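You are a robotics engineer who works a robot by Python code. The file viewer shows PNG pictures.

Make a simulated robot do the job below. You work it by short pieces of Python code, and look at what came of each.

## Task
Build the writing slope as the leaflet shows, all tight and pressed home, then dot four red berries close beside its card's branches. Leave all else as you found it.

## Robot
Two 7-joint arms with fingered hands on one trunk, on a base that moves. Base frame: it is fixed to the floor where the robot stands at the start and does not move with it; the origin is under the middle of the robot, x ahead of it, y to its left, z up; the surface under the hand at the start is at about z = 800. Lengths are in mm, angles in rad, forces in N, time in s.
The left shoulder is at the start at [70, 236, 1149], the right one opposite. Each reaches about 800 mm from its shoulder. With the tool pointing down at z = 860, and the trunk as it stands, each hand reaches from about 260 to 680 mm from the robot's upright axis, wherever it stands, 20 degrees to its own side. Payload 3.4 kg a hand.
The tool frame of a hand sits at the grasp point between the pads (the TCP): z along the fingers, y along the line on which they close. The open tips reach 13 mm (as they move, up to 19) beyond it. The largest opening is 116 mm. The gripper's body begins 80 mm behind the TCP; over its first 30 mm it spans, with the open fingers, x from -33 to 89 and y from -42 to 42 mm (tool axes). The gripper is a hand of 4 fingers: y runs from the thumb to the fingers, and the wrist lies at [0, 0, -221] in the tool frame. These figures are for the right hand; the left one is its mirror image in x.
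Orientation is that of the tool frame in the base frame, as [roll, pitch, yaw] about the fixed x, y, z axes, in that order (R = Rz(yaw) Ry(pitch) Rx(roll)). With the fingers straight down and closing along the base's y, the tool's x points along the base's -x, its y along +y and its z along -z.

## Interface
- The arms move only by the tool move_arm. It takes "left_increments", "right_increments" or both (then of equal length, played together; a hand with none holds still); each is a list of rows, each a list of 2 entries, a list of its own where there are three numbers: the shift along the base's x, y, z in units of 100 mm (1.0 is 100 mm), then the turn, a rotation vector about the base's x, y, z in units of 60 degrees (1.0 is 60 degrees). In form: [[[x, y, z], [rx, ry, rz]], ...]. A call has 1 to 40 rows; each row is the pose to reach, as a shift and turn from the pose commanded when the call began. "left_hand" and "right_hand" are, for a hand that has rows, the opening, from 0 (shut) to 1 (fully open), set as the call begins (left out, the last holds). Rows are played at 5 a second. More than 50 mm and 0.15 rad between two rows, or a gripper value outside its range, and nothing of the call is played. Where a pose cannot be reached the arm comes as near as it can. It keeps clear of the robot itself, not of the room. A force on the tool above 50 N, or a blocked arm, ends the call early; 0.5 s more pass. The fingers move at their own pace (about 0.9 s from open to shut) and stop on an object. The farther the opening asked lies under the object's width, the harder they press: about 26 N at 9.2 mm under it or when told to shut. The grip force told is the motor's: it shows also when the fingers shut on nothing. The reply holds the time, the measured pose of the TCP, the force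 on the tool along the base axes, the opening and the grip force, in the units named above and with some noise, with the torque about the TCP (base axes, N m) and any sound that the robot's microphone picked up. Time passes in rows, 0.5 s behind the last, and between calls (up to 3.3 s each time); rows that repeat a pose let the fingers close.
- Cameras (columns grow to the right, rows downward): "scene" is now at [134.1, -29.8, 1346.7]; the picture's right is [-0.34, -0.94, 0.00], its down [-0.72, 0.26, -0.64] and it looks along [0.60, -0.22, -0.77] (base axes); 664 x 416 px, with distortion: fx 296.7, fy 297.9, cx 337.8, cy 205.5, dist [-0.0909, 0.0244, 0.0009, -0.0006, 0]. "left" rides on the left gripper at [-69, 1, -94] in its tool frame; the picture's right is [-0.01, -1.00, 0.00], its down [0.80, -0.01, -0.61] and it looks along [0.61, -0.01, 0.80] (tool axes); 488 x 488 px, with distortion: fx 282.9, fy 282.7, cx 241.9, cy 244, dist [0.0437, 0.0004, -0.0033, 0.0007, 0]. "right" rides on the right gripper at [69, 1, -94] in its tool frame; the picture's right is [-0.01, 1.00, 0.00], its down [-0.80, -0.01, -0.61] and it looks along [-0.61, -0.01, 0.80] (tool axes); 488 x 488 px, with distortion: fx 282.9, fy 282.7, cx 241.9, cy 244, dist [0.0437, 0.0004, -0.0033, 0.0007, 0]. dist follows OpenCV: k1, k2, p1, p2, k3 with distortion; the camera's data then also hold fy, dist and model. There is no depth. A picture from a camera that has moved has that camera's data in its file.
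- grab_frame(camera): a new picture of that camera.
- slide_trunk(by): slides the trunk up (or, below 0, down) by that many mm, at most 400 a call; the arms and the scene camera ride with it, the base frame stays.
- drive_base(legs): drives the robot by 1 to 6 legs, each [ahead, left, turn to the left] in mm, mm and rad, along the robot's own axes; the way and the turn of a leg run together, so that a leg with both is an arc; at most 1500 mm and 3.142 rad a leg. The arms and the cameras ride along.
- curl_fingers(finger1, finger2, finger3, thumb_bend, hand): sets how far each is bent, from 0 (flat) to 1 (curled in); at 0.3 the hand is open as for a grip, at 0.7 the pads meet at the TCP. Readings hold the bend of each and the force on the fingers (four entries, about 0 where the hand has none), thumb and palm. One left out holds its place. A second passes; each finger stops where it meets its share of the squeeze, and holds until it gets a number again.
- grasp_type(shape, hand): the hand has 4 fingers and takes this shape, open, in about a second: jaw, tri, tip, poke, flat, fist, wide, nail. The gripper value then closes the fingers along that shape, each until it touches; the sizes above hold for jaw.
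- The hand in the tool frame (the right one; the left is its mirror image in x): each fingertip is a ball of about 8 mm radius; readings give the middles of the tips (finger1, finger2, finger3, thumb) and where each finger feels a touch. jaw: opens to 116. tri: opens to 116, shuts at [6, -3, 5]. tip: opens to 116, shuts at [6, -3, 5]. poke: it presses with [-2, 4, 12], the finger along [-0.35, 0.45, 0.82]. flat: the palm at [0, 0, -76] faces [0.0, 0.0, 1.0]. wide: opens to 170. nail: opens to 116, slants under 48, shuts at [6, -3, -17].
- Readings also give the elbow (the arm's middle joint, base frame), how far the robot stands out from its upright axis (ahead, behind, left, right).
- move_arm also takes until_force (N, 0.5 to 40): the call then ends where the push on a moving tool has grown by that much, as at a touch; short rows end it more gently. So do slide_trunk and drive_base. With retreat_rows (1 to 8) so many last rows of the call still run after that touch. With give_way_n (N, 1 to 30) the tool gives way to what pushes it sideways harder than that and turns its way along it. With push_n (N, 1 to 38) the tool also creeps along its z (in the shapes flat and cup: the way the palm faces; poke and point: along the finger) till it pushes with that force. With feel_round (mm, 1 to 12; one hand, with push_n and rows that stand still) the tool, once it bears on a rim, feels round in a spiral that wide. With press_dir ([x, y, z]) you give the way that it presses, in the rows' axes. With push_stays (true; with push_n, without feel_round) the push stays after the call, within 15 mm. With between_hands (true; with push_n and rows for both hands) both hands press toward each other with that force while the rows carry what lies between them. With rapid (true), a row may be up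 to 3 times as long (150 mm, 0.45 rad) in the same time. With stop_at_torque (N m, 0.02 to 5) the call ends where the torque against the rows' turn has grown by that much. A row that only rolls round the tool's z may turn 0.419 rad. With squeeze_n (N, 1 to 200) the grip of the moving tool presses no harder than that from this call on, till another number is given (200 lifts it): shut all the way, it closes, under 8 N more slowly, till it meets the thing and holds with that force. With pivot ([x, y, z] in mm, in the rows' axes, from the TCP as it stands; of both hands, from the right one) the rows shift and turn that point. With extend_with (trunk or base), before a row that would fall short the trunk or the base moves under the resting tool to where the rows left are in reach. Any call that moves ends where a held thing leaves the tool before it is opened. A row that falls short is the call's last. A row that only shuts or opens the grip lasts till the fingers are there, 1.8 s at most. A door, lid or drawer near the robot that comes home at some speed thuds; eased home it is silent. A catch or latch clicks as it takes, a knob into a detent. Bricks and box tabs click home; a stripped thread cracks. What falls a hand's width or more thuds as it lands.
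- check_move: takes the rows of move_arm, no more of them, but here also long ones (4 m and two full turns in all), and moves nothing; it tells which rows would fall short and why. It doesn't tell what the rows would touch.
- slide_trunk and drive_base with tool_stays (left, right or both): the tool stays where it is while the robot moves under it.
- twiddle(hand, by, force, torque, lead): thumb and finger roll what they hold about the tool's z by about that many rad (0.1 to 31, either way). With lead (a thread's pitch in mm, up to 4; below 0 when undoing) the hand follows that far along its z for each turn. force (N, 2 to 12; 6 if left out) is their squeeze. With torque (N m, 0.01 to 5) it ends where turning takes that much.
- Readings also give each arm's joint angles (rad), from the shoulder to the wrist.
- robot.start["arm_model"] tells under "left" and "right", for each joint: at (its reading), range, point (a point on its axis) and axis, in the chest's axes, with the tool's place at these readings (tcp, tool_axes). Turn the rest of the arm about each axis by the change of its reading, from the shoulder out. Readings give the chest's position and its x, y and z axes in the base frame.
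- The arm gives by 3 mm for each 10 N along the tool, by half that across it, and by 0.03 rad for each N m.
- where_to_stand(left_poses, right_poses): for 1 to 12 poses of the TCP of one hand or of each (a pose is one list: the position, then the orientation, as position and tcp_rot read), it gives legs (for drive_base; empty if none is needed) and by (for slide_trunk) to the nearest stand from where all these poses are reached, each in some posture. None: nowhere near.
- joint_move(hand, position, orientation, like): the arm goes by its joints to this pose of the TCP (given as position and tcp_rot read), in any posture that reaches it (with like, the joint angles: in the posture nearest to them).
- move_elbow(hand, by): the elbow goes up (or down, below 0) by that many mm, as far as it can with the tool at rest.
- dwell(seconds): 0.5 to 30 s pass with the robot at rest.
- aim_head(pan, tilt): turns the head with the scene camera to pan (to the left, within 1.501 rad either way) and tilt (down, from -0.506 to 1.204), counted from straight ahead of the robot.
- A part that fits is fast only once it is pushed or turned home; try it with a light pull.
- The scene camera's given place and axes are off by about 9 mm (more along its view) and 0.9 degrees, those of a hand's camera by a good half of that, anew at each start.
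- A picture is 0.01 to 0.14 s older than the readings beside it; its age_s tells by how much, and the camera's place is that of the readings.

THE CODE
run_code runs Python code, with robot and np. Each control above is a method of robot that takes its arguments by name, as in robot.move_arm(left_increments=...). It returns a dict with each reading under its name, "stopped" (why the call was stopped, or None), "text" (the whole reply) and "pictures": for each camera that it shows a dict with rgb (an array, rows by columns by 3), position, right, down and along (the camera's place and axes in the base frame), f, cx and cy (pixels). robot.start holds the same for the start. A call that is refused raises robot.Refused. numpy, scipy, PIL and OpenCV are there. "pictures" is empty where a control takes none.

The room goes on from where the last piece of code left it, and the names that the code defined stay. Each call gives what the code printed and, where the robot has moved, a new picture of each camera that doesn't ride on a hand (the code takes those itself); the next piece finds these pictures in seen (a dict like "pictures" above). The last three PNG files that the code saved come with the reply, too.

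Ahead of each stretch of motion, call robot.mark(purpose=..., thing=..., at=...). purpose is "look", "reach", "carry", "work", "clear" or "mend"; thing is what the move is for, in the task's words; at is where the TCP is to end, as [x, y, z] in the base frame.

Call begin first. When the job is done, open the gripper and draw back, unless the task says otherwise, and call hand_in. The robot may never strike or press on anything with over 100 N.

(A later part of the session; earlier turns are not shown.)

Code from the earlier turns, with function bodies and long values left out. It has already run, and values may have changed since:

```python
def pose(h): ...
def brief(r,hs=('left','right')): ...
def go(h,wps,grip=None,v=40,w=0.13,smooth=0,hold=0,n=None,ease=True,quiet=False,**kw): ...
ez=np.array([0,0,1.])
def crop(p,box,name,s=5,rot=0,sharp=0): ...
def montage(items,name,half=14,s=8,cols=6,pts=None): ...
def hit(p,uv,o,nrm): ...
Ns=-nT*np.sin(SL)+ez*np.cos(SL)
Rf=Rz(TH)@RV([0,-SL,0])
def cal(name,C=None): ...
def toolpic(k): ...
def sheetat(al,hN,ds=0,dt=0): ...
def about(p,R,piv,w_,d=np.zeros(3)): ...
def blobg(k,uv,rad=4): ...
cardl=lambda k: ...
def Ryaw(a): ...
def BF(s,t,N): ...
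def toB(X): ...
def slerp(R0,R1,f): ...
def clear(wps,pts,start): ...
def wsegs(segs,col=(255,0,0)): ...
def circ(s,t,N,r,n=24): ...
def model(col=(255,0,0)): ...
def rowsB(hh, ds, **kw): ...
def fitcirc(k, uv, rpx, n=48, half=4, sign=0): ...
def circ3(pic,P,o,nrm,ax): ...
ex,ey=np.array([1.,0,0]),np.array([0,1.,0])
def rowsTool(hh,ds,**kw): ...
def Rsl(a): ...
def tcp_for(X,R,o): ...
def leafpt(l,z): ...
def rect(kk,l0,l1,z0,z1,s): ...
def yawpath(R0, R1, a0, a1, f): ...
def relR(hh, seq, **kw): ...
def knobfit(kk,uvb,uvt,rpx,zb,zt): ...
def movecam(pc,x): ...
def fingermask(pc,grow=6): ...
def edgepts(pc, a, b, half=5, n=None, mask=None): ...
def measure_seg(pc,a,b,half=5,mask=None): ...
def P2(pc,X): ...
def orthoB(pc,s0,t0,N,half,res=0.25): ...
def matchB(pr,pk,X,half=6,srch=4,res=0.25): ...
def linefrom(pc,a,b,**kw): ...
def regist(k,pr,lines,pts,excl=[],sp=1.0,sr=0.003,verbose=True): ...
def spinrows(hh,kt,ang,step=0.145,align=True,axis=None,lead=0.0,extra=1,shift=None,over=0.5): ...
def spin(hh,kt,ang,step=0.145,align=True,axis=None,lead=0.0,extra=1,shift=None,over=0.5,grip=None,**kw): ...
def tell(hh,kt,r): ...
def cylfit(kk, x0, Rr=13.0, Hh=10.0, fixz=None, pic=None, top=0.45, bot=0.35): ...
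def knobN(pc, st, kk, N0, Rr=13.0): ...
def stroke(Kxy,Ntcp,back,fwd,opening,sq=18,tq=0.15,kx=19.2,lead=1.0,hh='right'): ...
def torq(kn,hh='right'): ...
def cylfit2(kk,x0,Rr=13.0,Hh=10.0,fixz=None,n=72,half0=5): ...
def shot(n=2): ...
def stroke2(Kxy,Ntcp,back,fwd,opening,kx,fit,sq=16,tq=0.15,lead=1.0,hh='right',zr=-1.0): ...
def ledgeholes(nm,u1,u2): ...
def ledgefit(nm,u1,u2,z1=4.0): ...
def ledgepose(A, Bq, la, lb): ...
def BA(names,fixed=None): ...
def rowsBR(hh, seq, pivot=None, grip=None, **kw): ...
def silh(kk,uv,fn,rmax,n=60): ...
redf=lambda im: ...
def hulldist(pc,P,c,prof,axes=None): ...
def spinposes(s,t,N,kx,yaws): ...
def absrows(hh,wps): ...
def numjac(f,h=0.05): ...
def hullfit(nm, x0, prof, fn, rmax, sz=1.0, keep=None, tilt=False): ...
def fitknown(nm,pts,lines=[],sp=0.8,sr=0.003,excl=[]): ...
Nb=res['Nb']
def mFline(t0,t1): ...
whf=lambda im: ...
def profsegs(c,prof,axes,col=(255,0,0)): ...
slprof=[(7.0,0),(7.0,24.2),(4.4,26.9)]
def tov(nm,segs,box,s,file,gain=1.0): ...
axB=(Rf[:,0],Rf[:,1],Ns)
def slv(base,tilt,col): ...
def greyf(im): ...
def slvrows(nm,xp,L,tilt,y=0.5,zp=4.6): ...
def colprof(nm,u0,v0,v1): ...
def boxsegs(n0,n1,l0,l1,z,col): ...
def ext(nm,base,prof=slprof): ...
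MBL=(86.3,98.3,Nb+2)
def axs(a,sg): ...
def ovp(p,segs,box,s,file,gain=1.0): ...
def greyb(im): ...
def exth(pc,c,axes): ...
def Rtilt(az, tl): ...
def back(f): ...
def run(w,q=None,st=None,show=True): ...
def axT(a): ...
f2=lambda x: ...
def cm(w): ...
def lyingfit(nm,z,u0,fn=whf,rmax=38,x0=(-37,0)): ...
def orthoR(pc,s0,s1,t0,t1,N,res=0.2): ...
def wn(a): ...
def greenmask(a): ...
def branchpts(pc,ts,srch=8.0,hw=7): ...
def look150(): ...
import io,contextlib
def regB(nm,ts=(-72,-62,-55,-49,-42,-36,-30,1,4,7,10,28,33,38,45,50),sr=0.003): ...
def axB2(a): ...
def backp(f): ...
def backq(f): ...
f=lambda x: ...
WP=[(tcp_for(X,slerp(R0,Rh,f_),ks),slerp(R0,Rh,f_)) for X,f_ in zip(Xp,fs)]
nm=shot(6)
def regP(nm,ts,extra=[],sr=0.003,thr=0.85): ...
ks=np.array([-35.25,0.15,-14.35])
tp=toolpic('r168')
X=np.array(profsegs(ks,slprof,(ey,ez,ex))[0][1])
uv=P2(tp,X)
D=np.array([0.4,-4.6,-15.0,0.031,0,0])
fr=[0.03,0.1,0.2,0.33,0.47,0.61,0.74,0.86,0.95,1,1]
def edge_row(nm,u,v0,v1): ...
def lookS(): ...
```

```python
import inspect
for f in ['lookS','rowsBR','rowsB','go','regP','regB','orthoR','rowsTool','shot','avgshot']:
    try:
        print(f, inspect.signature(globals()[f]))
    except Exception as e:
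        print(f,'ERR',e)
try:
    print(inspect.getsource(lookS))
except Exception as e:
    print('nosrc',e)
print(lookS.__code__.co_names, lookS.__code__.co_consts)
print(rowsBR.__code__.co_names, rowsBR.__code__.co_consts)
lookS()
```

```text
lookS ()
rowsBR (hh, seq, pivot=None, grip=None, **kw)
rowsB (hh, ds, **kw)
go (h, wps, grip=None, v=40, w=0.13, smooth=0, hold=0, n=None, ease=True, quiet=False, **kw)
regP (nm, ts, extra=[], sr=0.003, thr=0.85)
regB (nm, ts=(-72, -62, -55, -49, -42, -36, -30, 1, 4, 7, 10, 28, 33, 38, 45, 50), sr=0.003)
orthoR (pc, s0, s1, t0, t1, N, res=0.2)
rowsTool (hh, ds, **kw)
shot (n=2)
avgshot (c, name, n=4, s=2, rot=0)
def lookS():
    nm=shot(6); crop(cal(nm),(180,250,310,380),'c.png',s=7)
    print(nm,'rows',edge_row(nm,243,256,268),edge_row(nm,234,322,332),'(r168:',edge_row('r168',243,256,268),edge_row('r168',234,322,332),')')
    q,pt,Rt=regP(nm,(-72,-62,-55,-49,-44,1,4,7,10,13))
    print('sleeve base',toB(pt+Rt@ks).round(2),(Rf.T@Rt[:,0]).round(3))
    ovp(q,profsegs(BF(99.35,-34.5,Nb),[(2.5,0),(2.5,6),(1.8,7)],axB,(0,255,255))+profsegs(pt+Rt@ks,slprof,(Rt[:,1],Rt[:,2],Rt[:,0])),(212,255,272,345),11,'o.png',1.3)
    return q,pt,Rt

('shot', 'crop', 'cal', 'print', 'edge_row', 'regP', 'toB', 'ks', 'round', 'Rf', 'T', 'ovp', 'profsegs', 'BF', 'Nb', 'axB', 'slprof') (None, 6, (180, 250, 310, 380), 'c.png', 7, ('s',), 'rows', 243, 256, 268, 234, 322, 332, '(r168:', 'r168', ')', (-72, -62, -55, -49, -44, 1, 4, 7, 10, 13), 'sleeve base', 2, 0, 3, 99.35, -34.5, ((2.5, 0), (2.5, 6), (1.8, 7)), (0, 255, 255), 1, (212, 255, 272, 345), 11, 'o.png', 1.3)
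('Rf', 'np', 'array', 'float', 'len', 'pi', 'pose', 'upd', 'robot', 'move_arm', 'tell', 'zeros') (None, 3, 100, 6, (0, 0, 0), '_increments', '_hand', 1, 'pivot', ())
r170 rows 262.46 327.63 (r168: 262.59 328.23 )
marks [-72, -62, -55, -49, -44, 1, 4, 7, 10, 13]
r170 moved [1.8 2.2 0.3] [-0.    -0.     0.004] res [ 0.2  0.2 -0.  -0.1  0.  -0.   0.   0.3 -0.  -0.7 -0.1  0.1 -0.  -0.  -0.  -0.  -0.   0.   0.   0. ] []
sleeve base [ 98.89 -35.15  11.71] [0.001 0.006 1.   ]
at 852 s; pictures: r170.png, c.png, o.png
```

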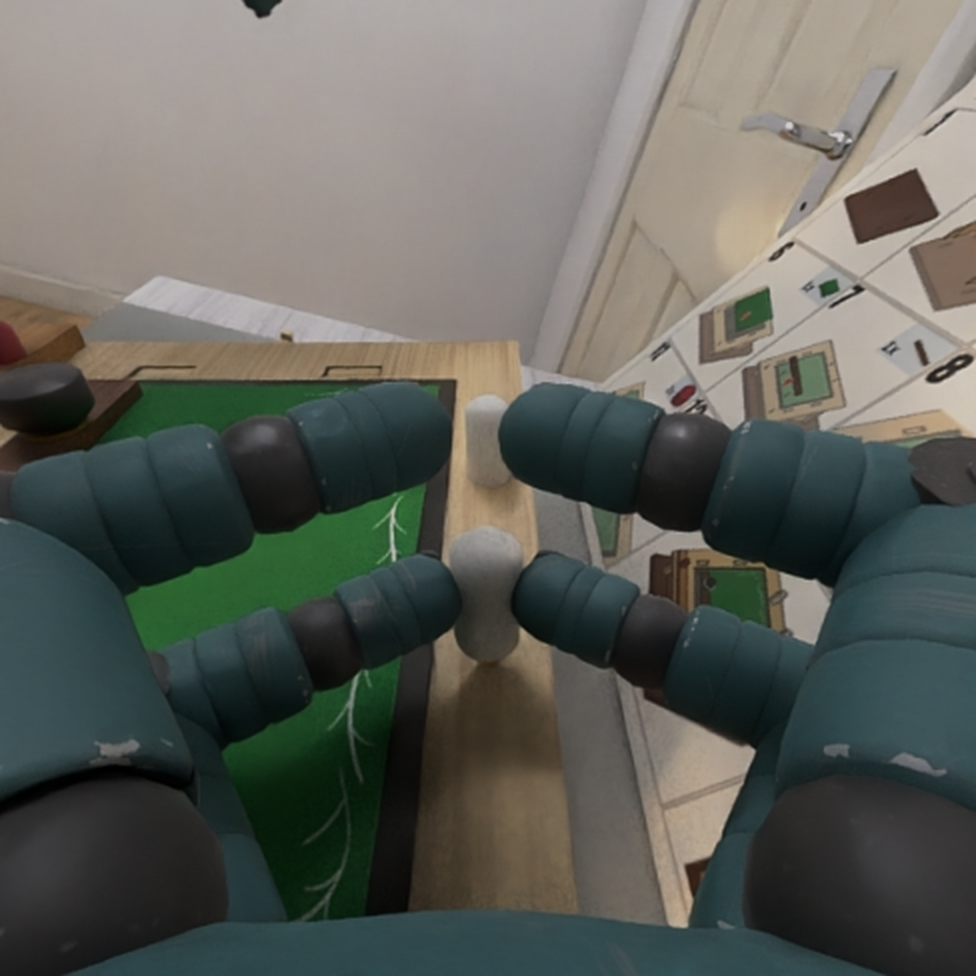

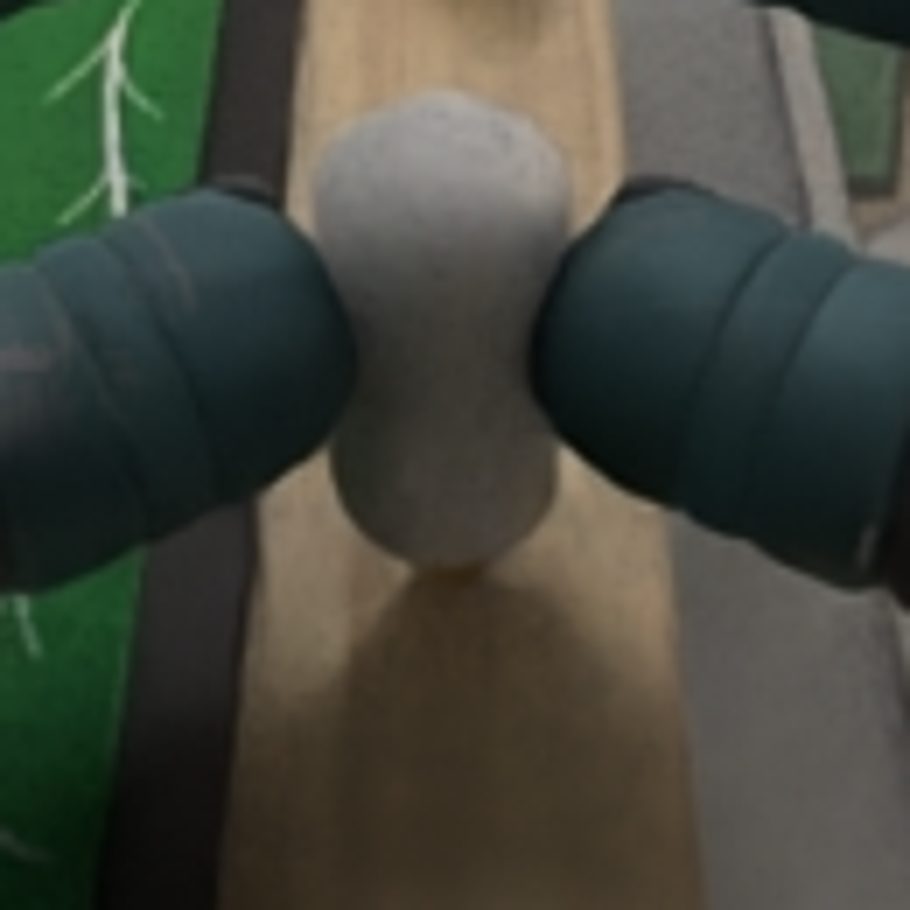

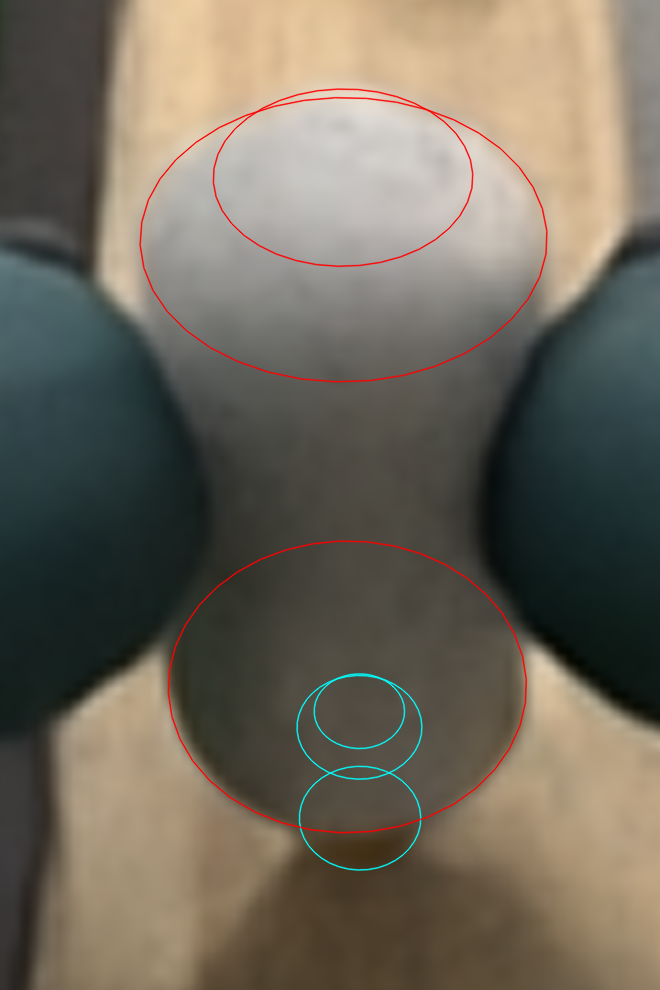

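```python
p,R=pose('right')
robot.mark(purpose='carry',thing='white sleeve onto its pin',at=[float(x) for x in p+Rf@np.array([0.4,0.6,-1.8])])
rowsBR('right',[(0.2,0.3,-0.5),(0.4,0.6,-1.1),(0.4,0.6,-1.7),(0.4,0.6,-1.7)],pivot=ks)
print(brief() if 'brief' in globals() else '')
q,pt,Rt=lookS()
```

```text
t 853 yaw 105 q7 2.505 at [100.3 -37.   10. ] F [-0.5 -0.5 -0.1] Mk [ 0.02  -0.004  0.047] ff [0.0, 2.6, 2.4, 0.0, 0.0, 0.0] open 11.9 None
Traceback (most recent call last):
  File "code357", line 4, in <module>
    print(brief() if 'brief' in globals() else '')
          ~~~~~^^
TypeError: brief() missing 1 required positional argument: 'r'
at 853 s; pictures: scene
```

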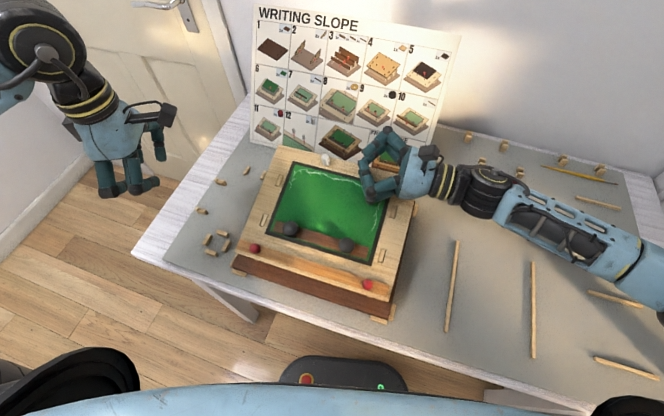

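```python
q,pt,Rt=lookS()
```

```text
r171 rows 262.42 327.52 (r168: 262.59 328.23 )
marks [-72, -62, -55, -49, 1, 4, 7, 10, 13]
r171 moved [0.8 3.7 0.7] [-0.001 -0.     0.003] res [ 0.1  0.1  0.1  0.3 -0.1 -0.3 -0.  -0.2 -0.1  0.  -0.  -0.1 -0.   0.  -0.   0.1 -0.   0.1] []
sleeve base [ 99.8  -35.05  10.26] [0.001 0.006 1.   ]
at 855 s; pictures: r171.png, c.png, o.png
```

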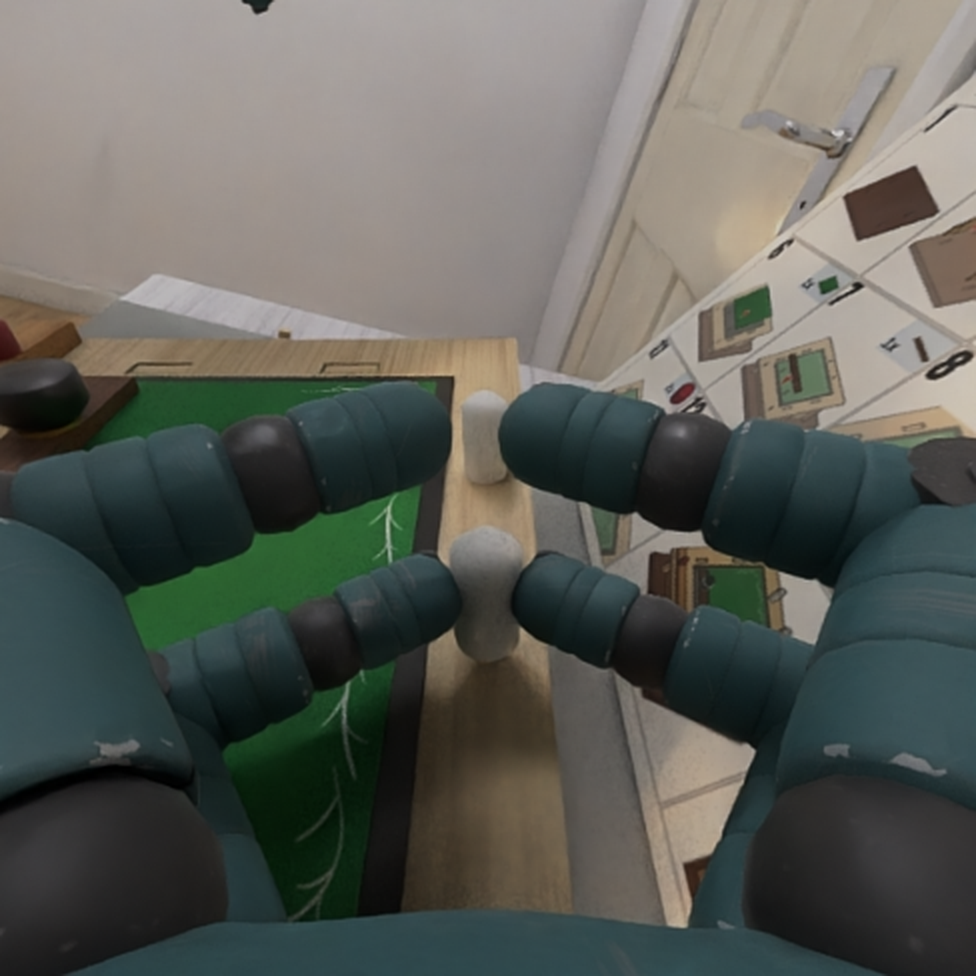

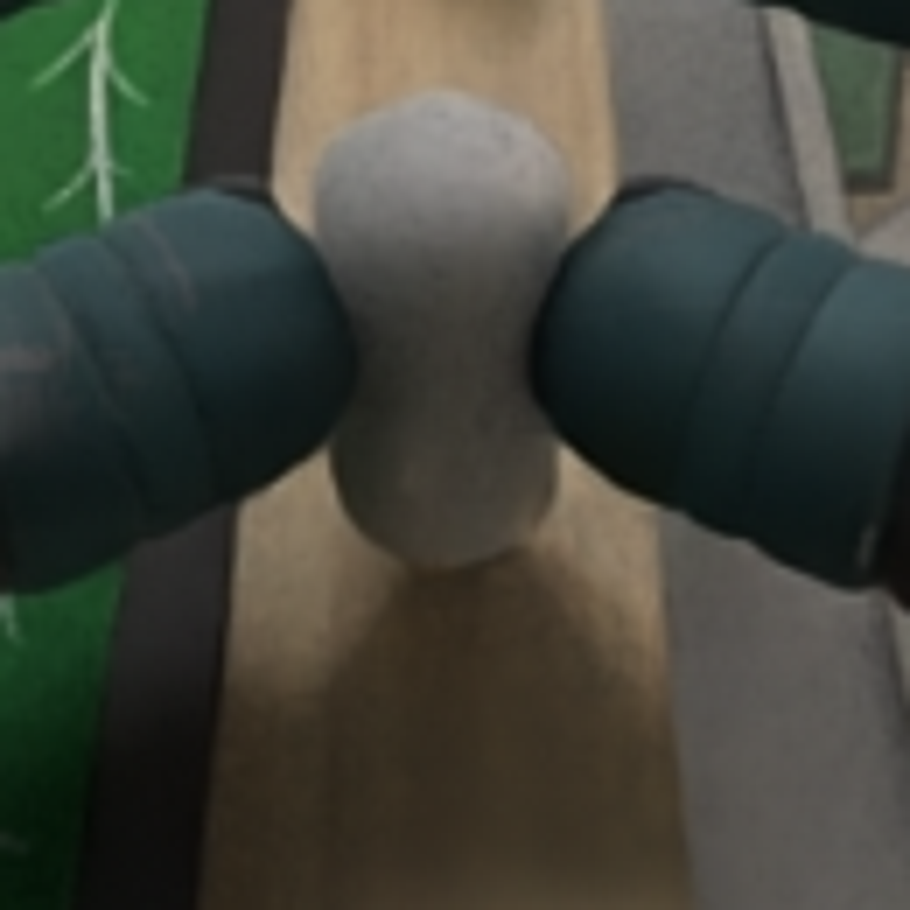

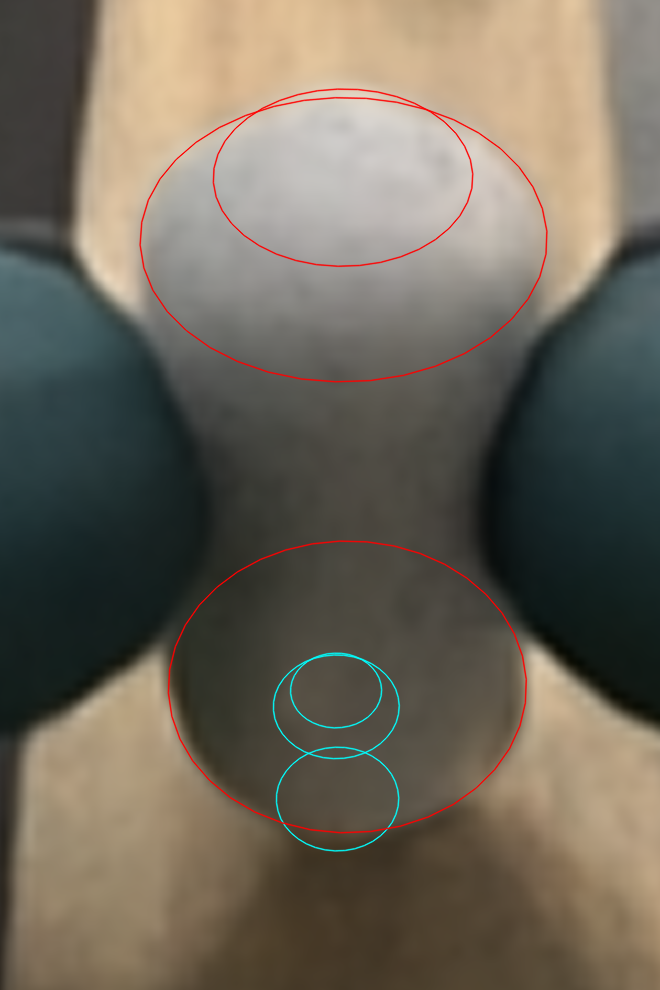

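```python
rowsBR('right',[(-0.2,0.3,-0.4),(-0.35,0.55,-0.8),(-0.35,0.55,-1.2),(-0.35,0.55,-1.2)],pivot=ks)
q,pt,Rt=lookS()
```

```text
t 858 yaw 103 q7 2.505 at [ 99.8 -36.    7.5] F [-0.5 -0.1  1. ] Mk [ 0.049 -0.042  0.062] ff [0.0, 2.5, 2.4, 0.0, 0.1, 0.0] open 11.9 None
r172 rows 262.42 327.36 (r168: 262.59 328.23 )
marks [-72, -62, -55, -49, 1, 4, 7, 10, 13]
r172 moved [2.2 2.5 1.8] [-0.    -0.     0.004] res [ 0.2  0.   0.2  0.5 -0.3 -0.2 -0.2 -0.2 -0.1  0.1 -0.   0.  -0.  -0.1  0.   0.   0.  -0.1] []
sleeve base [100.42 -33.84   8.85] [0.003 0.006 1.   ]
at 858 s; pictures: scene, r172.png, c.png, o.png
```

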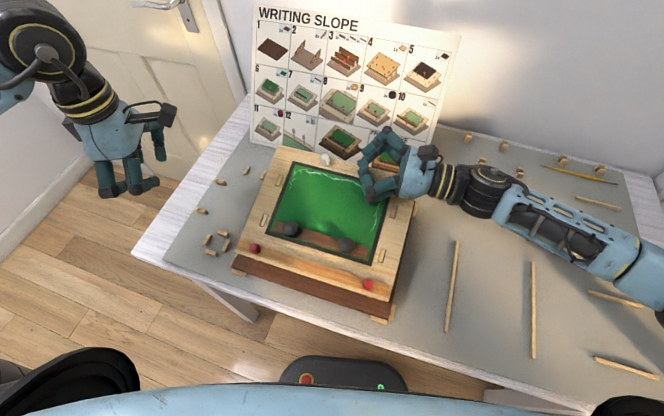

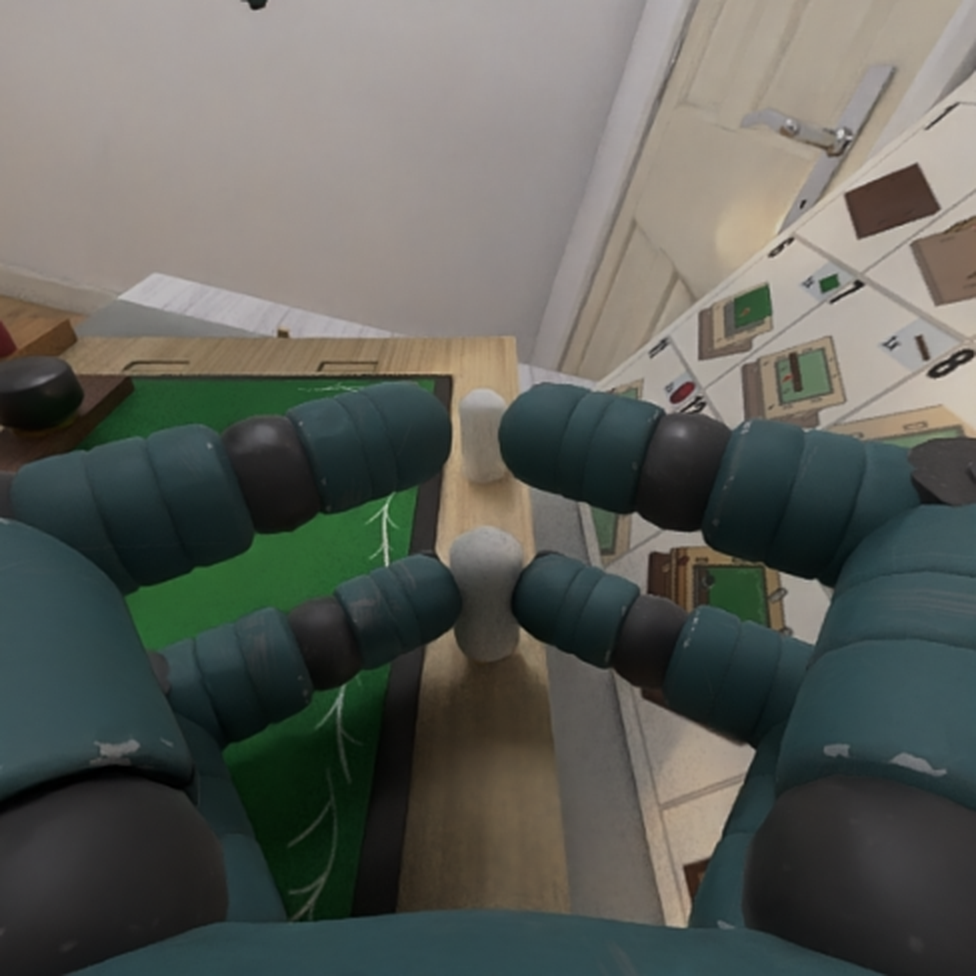

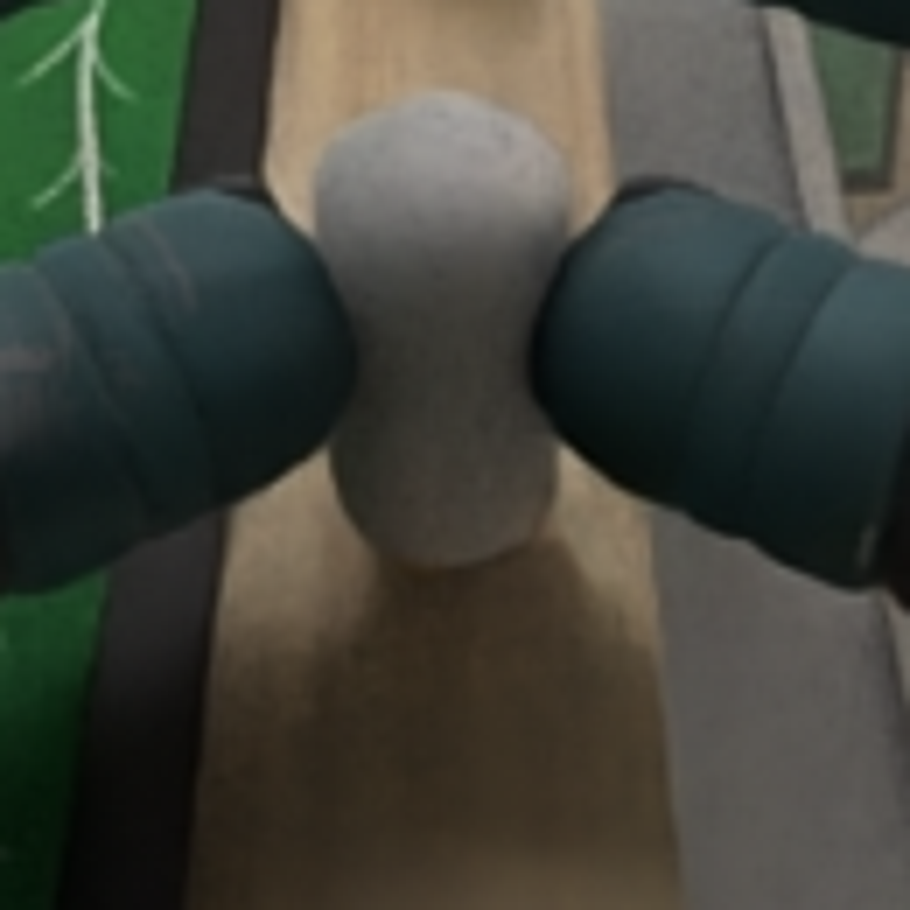

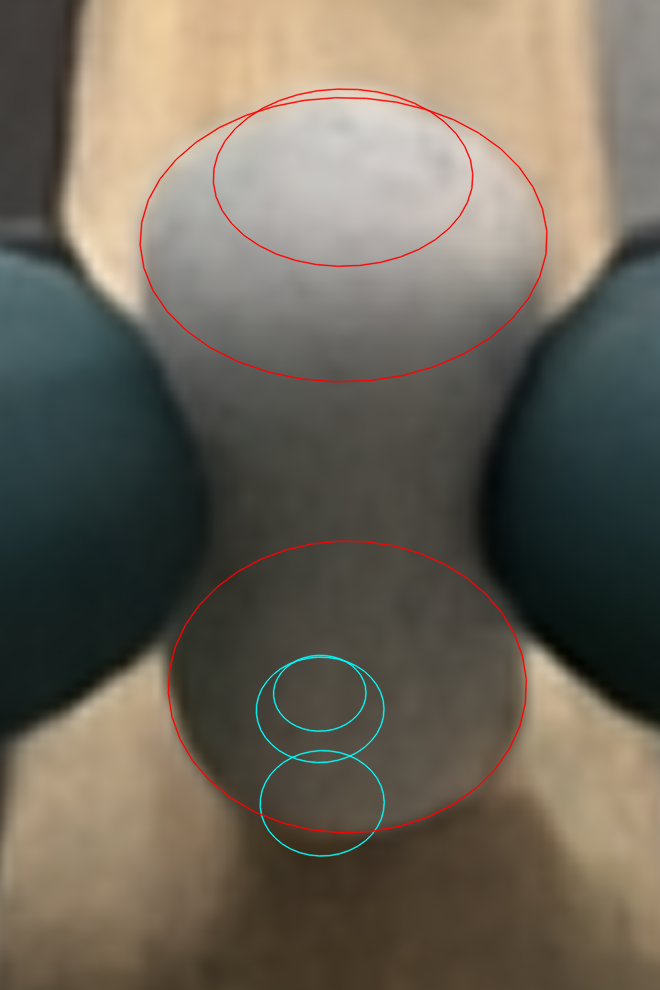

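```python
rowsBR('right',[(-0.5,-0.25,0),(-1.0,-0.5,0),(-1.0,-0.5,0)],pivot=ks)
q,pt,Rt=lookS()
```

```text
t 861 yaw 105 q7 2.501 at [ 98.9 -35.6   8. ] F [-0.3 -0.7 -0.3] Mk [ 0.002 -0.008  0.02 ] ff [0.0, 2.5, 2.4, 0.1, 0.0, 0.0] open 11.9 None
r173 rows 262.48 326.78 (r168: 262.59 328.23 )
marks [-72, -62, -55, -49, 1, 4, 7, 10, 13]
r173 moved [1.7 3.3 2.6] [0.001 0.    0.004] res [ 0.1 -0.1  0.1  0.3 -0.1 -0.2 -0.1  0.2  0.1  0.1 -0.1 -0.2 -0.1 -0.1 -0.1 -0.  -0.   0.1] []
sleeve base [ 99.26 -33.64   8.6 ] [0.003 0.005 1.   ]
at 861 s; pictures: scene, r173.png, c.png, o.png
```

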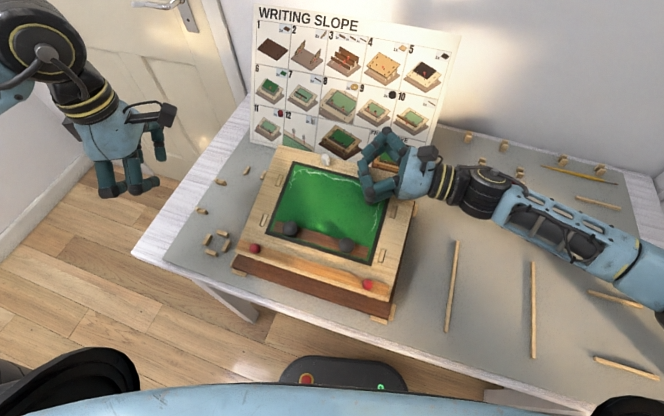

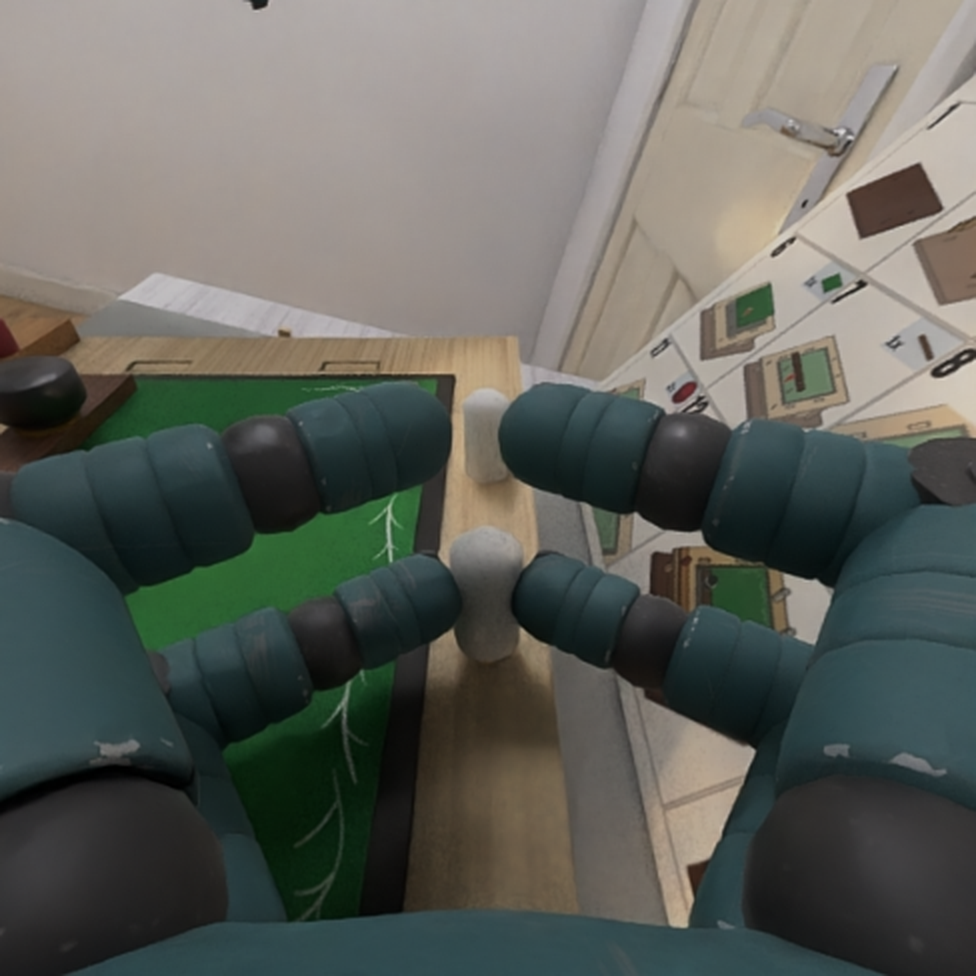

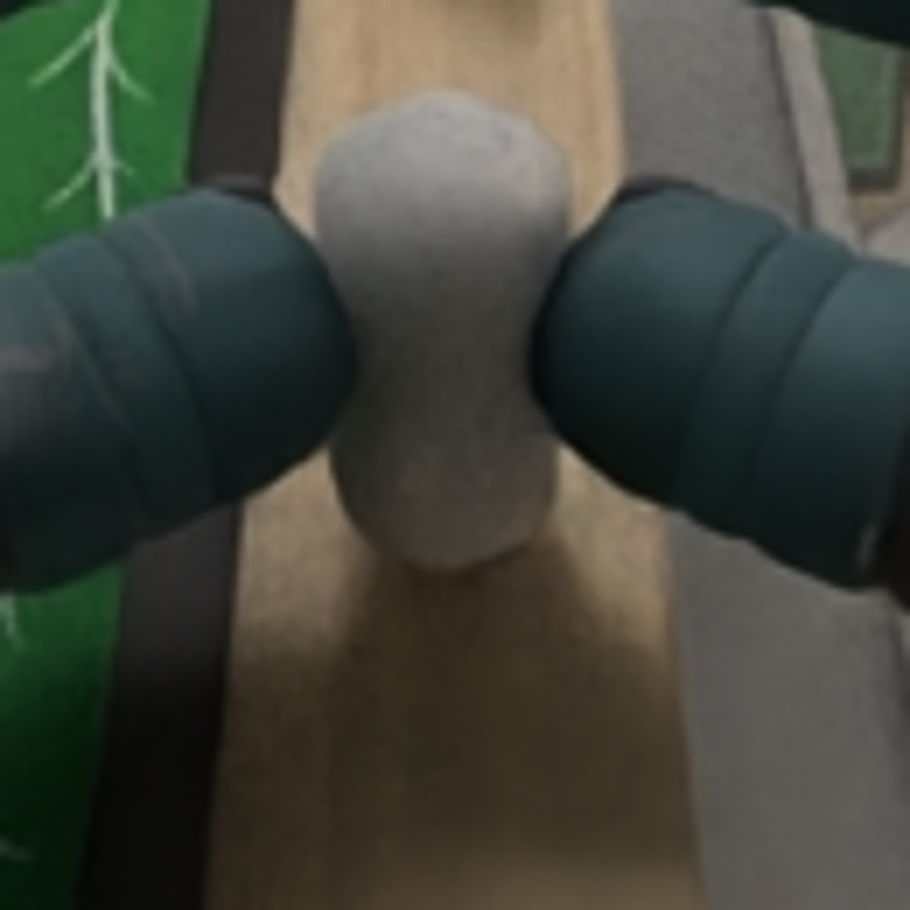

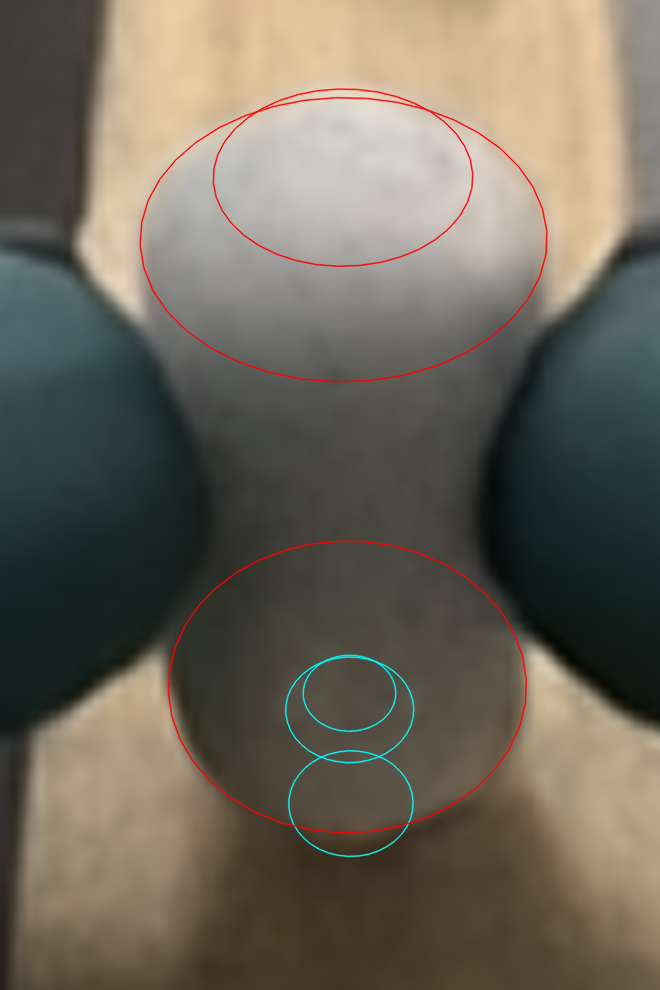

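```python
rowsBR('right',[(0.05,-0.35,0),(0.1,-0.7,0),(0.1,-0.7,0)],pivot=ks)
q,pt,Rt=lookS()
```

```text
t 864 yaw 105 q7 2.503 at [ 99.2 -36.1   8.4] F [-0.   0.7  0.5] Mk [-0.    -0.004 -0.005] ff [0.1, 2.5, 2.4, 0.0, 0.0, 0.1] open 11.9 None
r174 rows 262.47 327.43 (r168: 262.59 328.23 )
marks [-72, -62, -55, -49, 1, 4, 7, 10, 13]
r174 moved [1.7 3.3 2.8] [0.    0.    0.004] res [ 0.2 -0.   0.2  0.4 -0.2 -0.4 -0.2  0.  -0.1  0.1 -0.  -0.1 -0.  -0.  -0.   0.1  0.   0. ] []
sleeve base [ 99.63 -34.15   9.  ] [0.003 0.006 1.   ]
at 864 s; pictures: scene, r174.png, c.png, o.png
```

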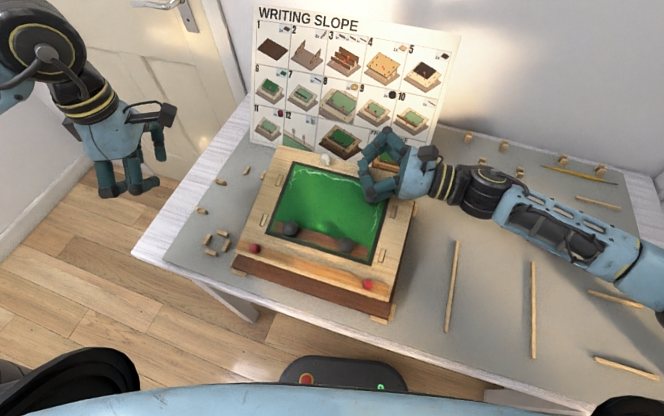

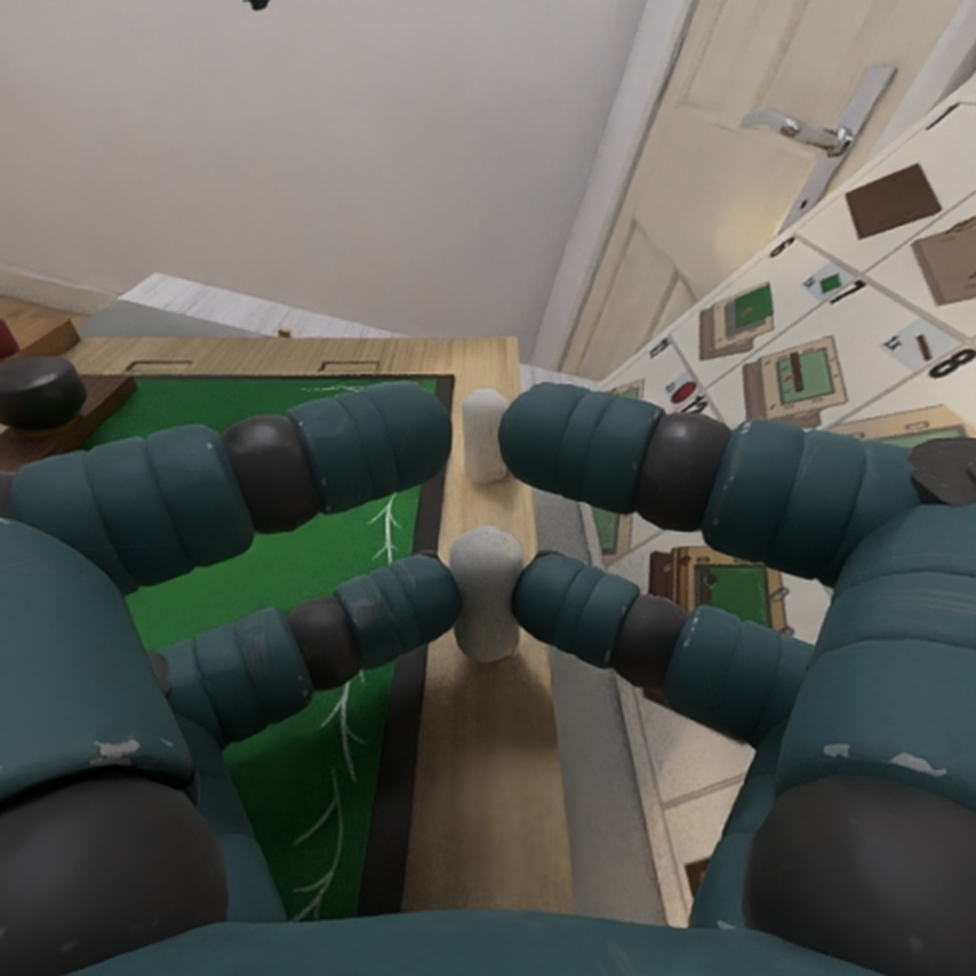

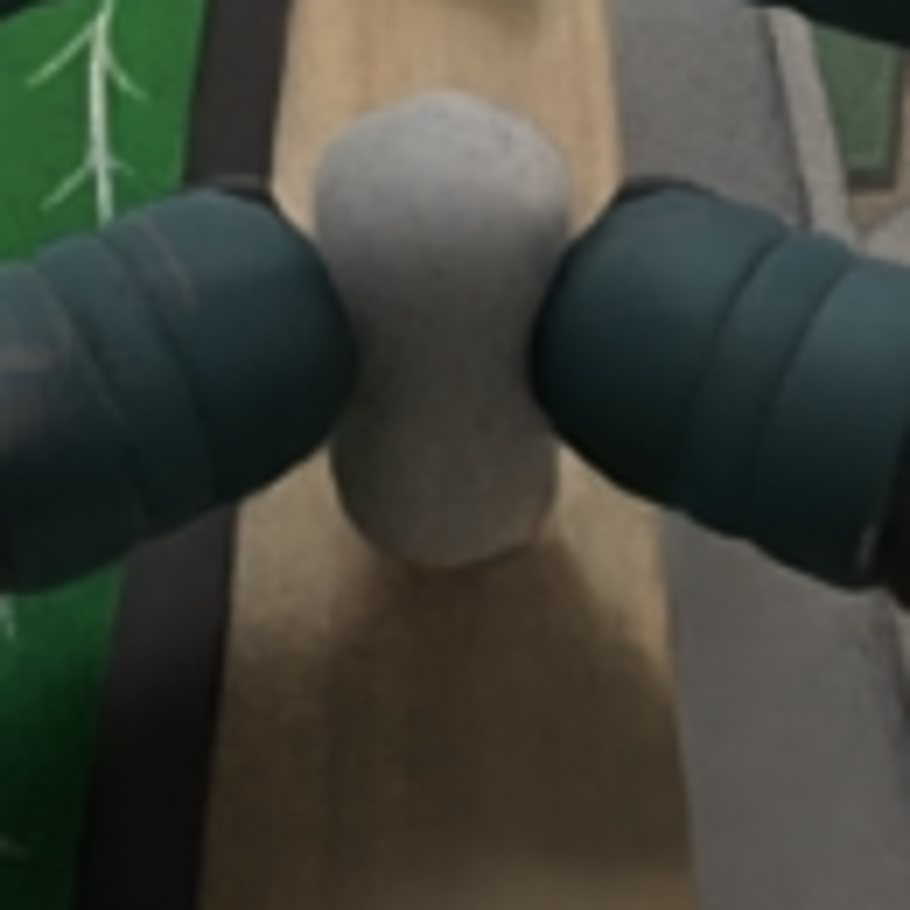

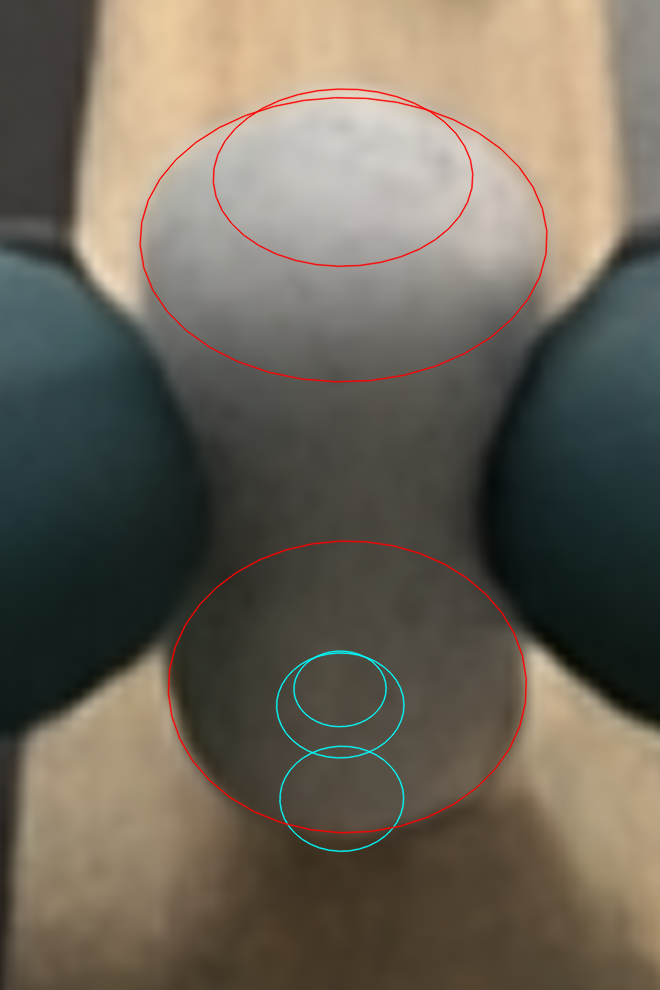

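```python
rowsBR('right',[(0,0,0)]*4,grip=0.14)
nm=shot(4); crop(cal(nm),(180,250,310,380),'c.png',s=7)
q,pt,Rt=regP(nm,(-72,-62,-55,-49,-44,1,4,7,10,13))
ovp(q,profsegs(BF(99.35,-34.5,Nb),slprof,axB),(212,255,272,355),10,'o.png',1.3)
```

```text
t 867 yaw 105 q7 2.503 at [ 99.  -21.6  43.6] F [-0.7  0.1  0.4] Mk [ 0.027 -0.004  0.024] ff [0.0, 0.0, 0.0, 0.1, 0.0, 0.0] open 16.1 None
marks [-72, -62, -55, -49, 1, 4, 7, 10, 13]
r175 moved [1.7 3.2 2.8] [0.    0.    0.004] res [ 0.2 -0.   0.2  0.4 -0.2 -0.4 -0.3  0.1  0.1  0.5 -0.  -0.2 -0.  -0.1 -0.   0.  -0.  -0. ] []
at 867 s; pictures: scene, r175.png, c.png, o.png
```

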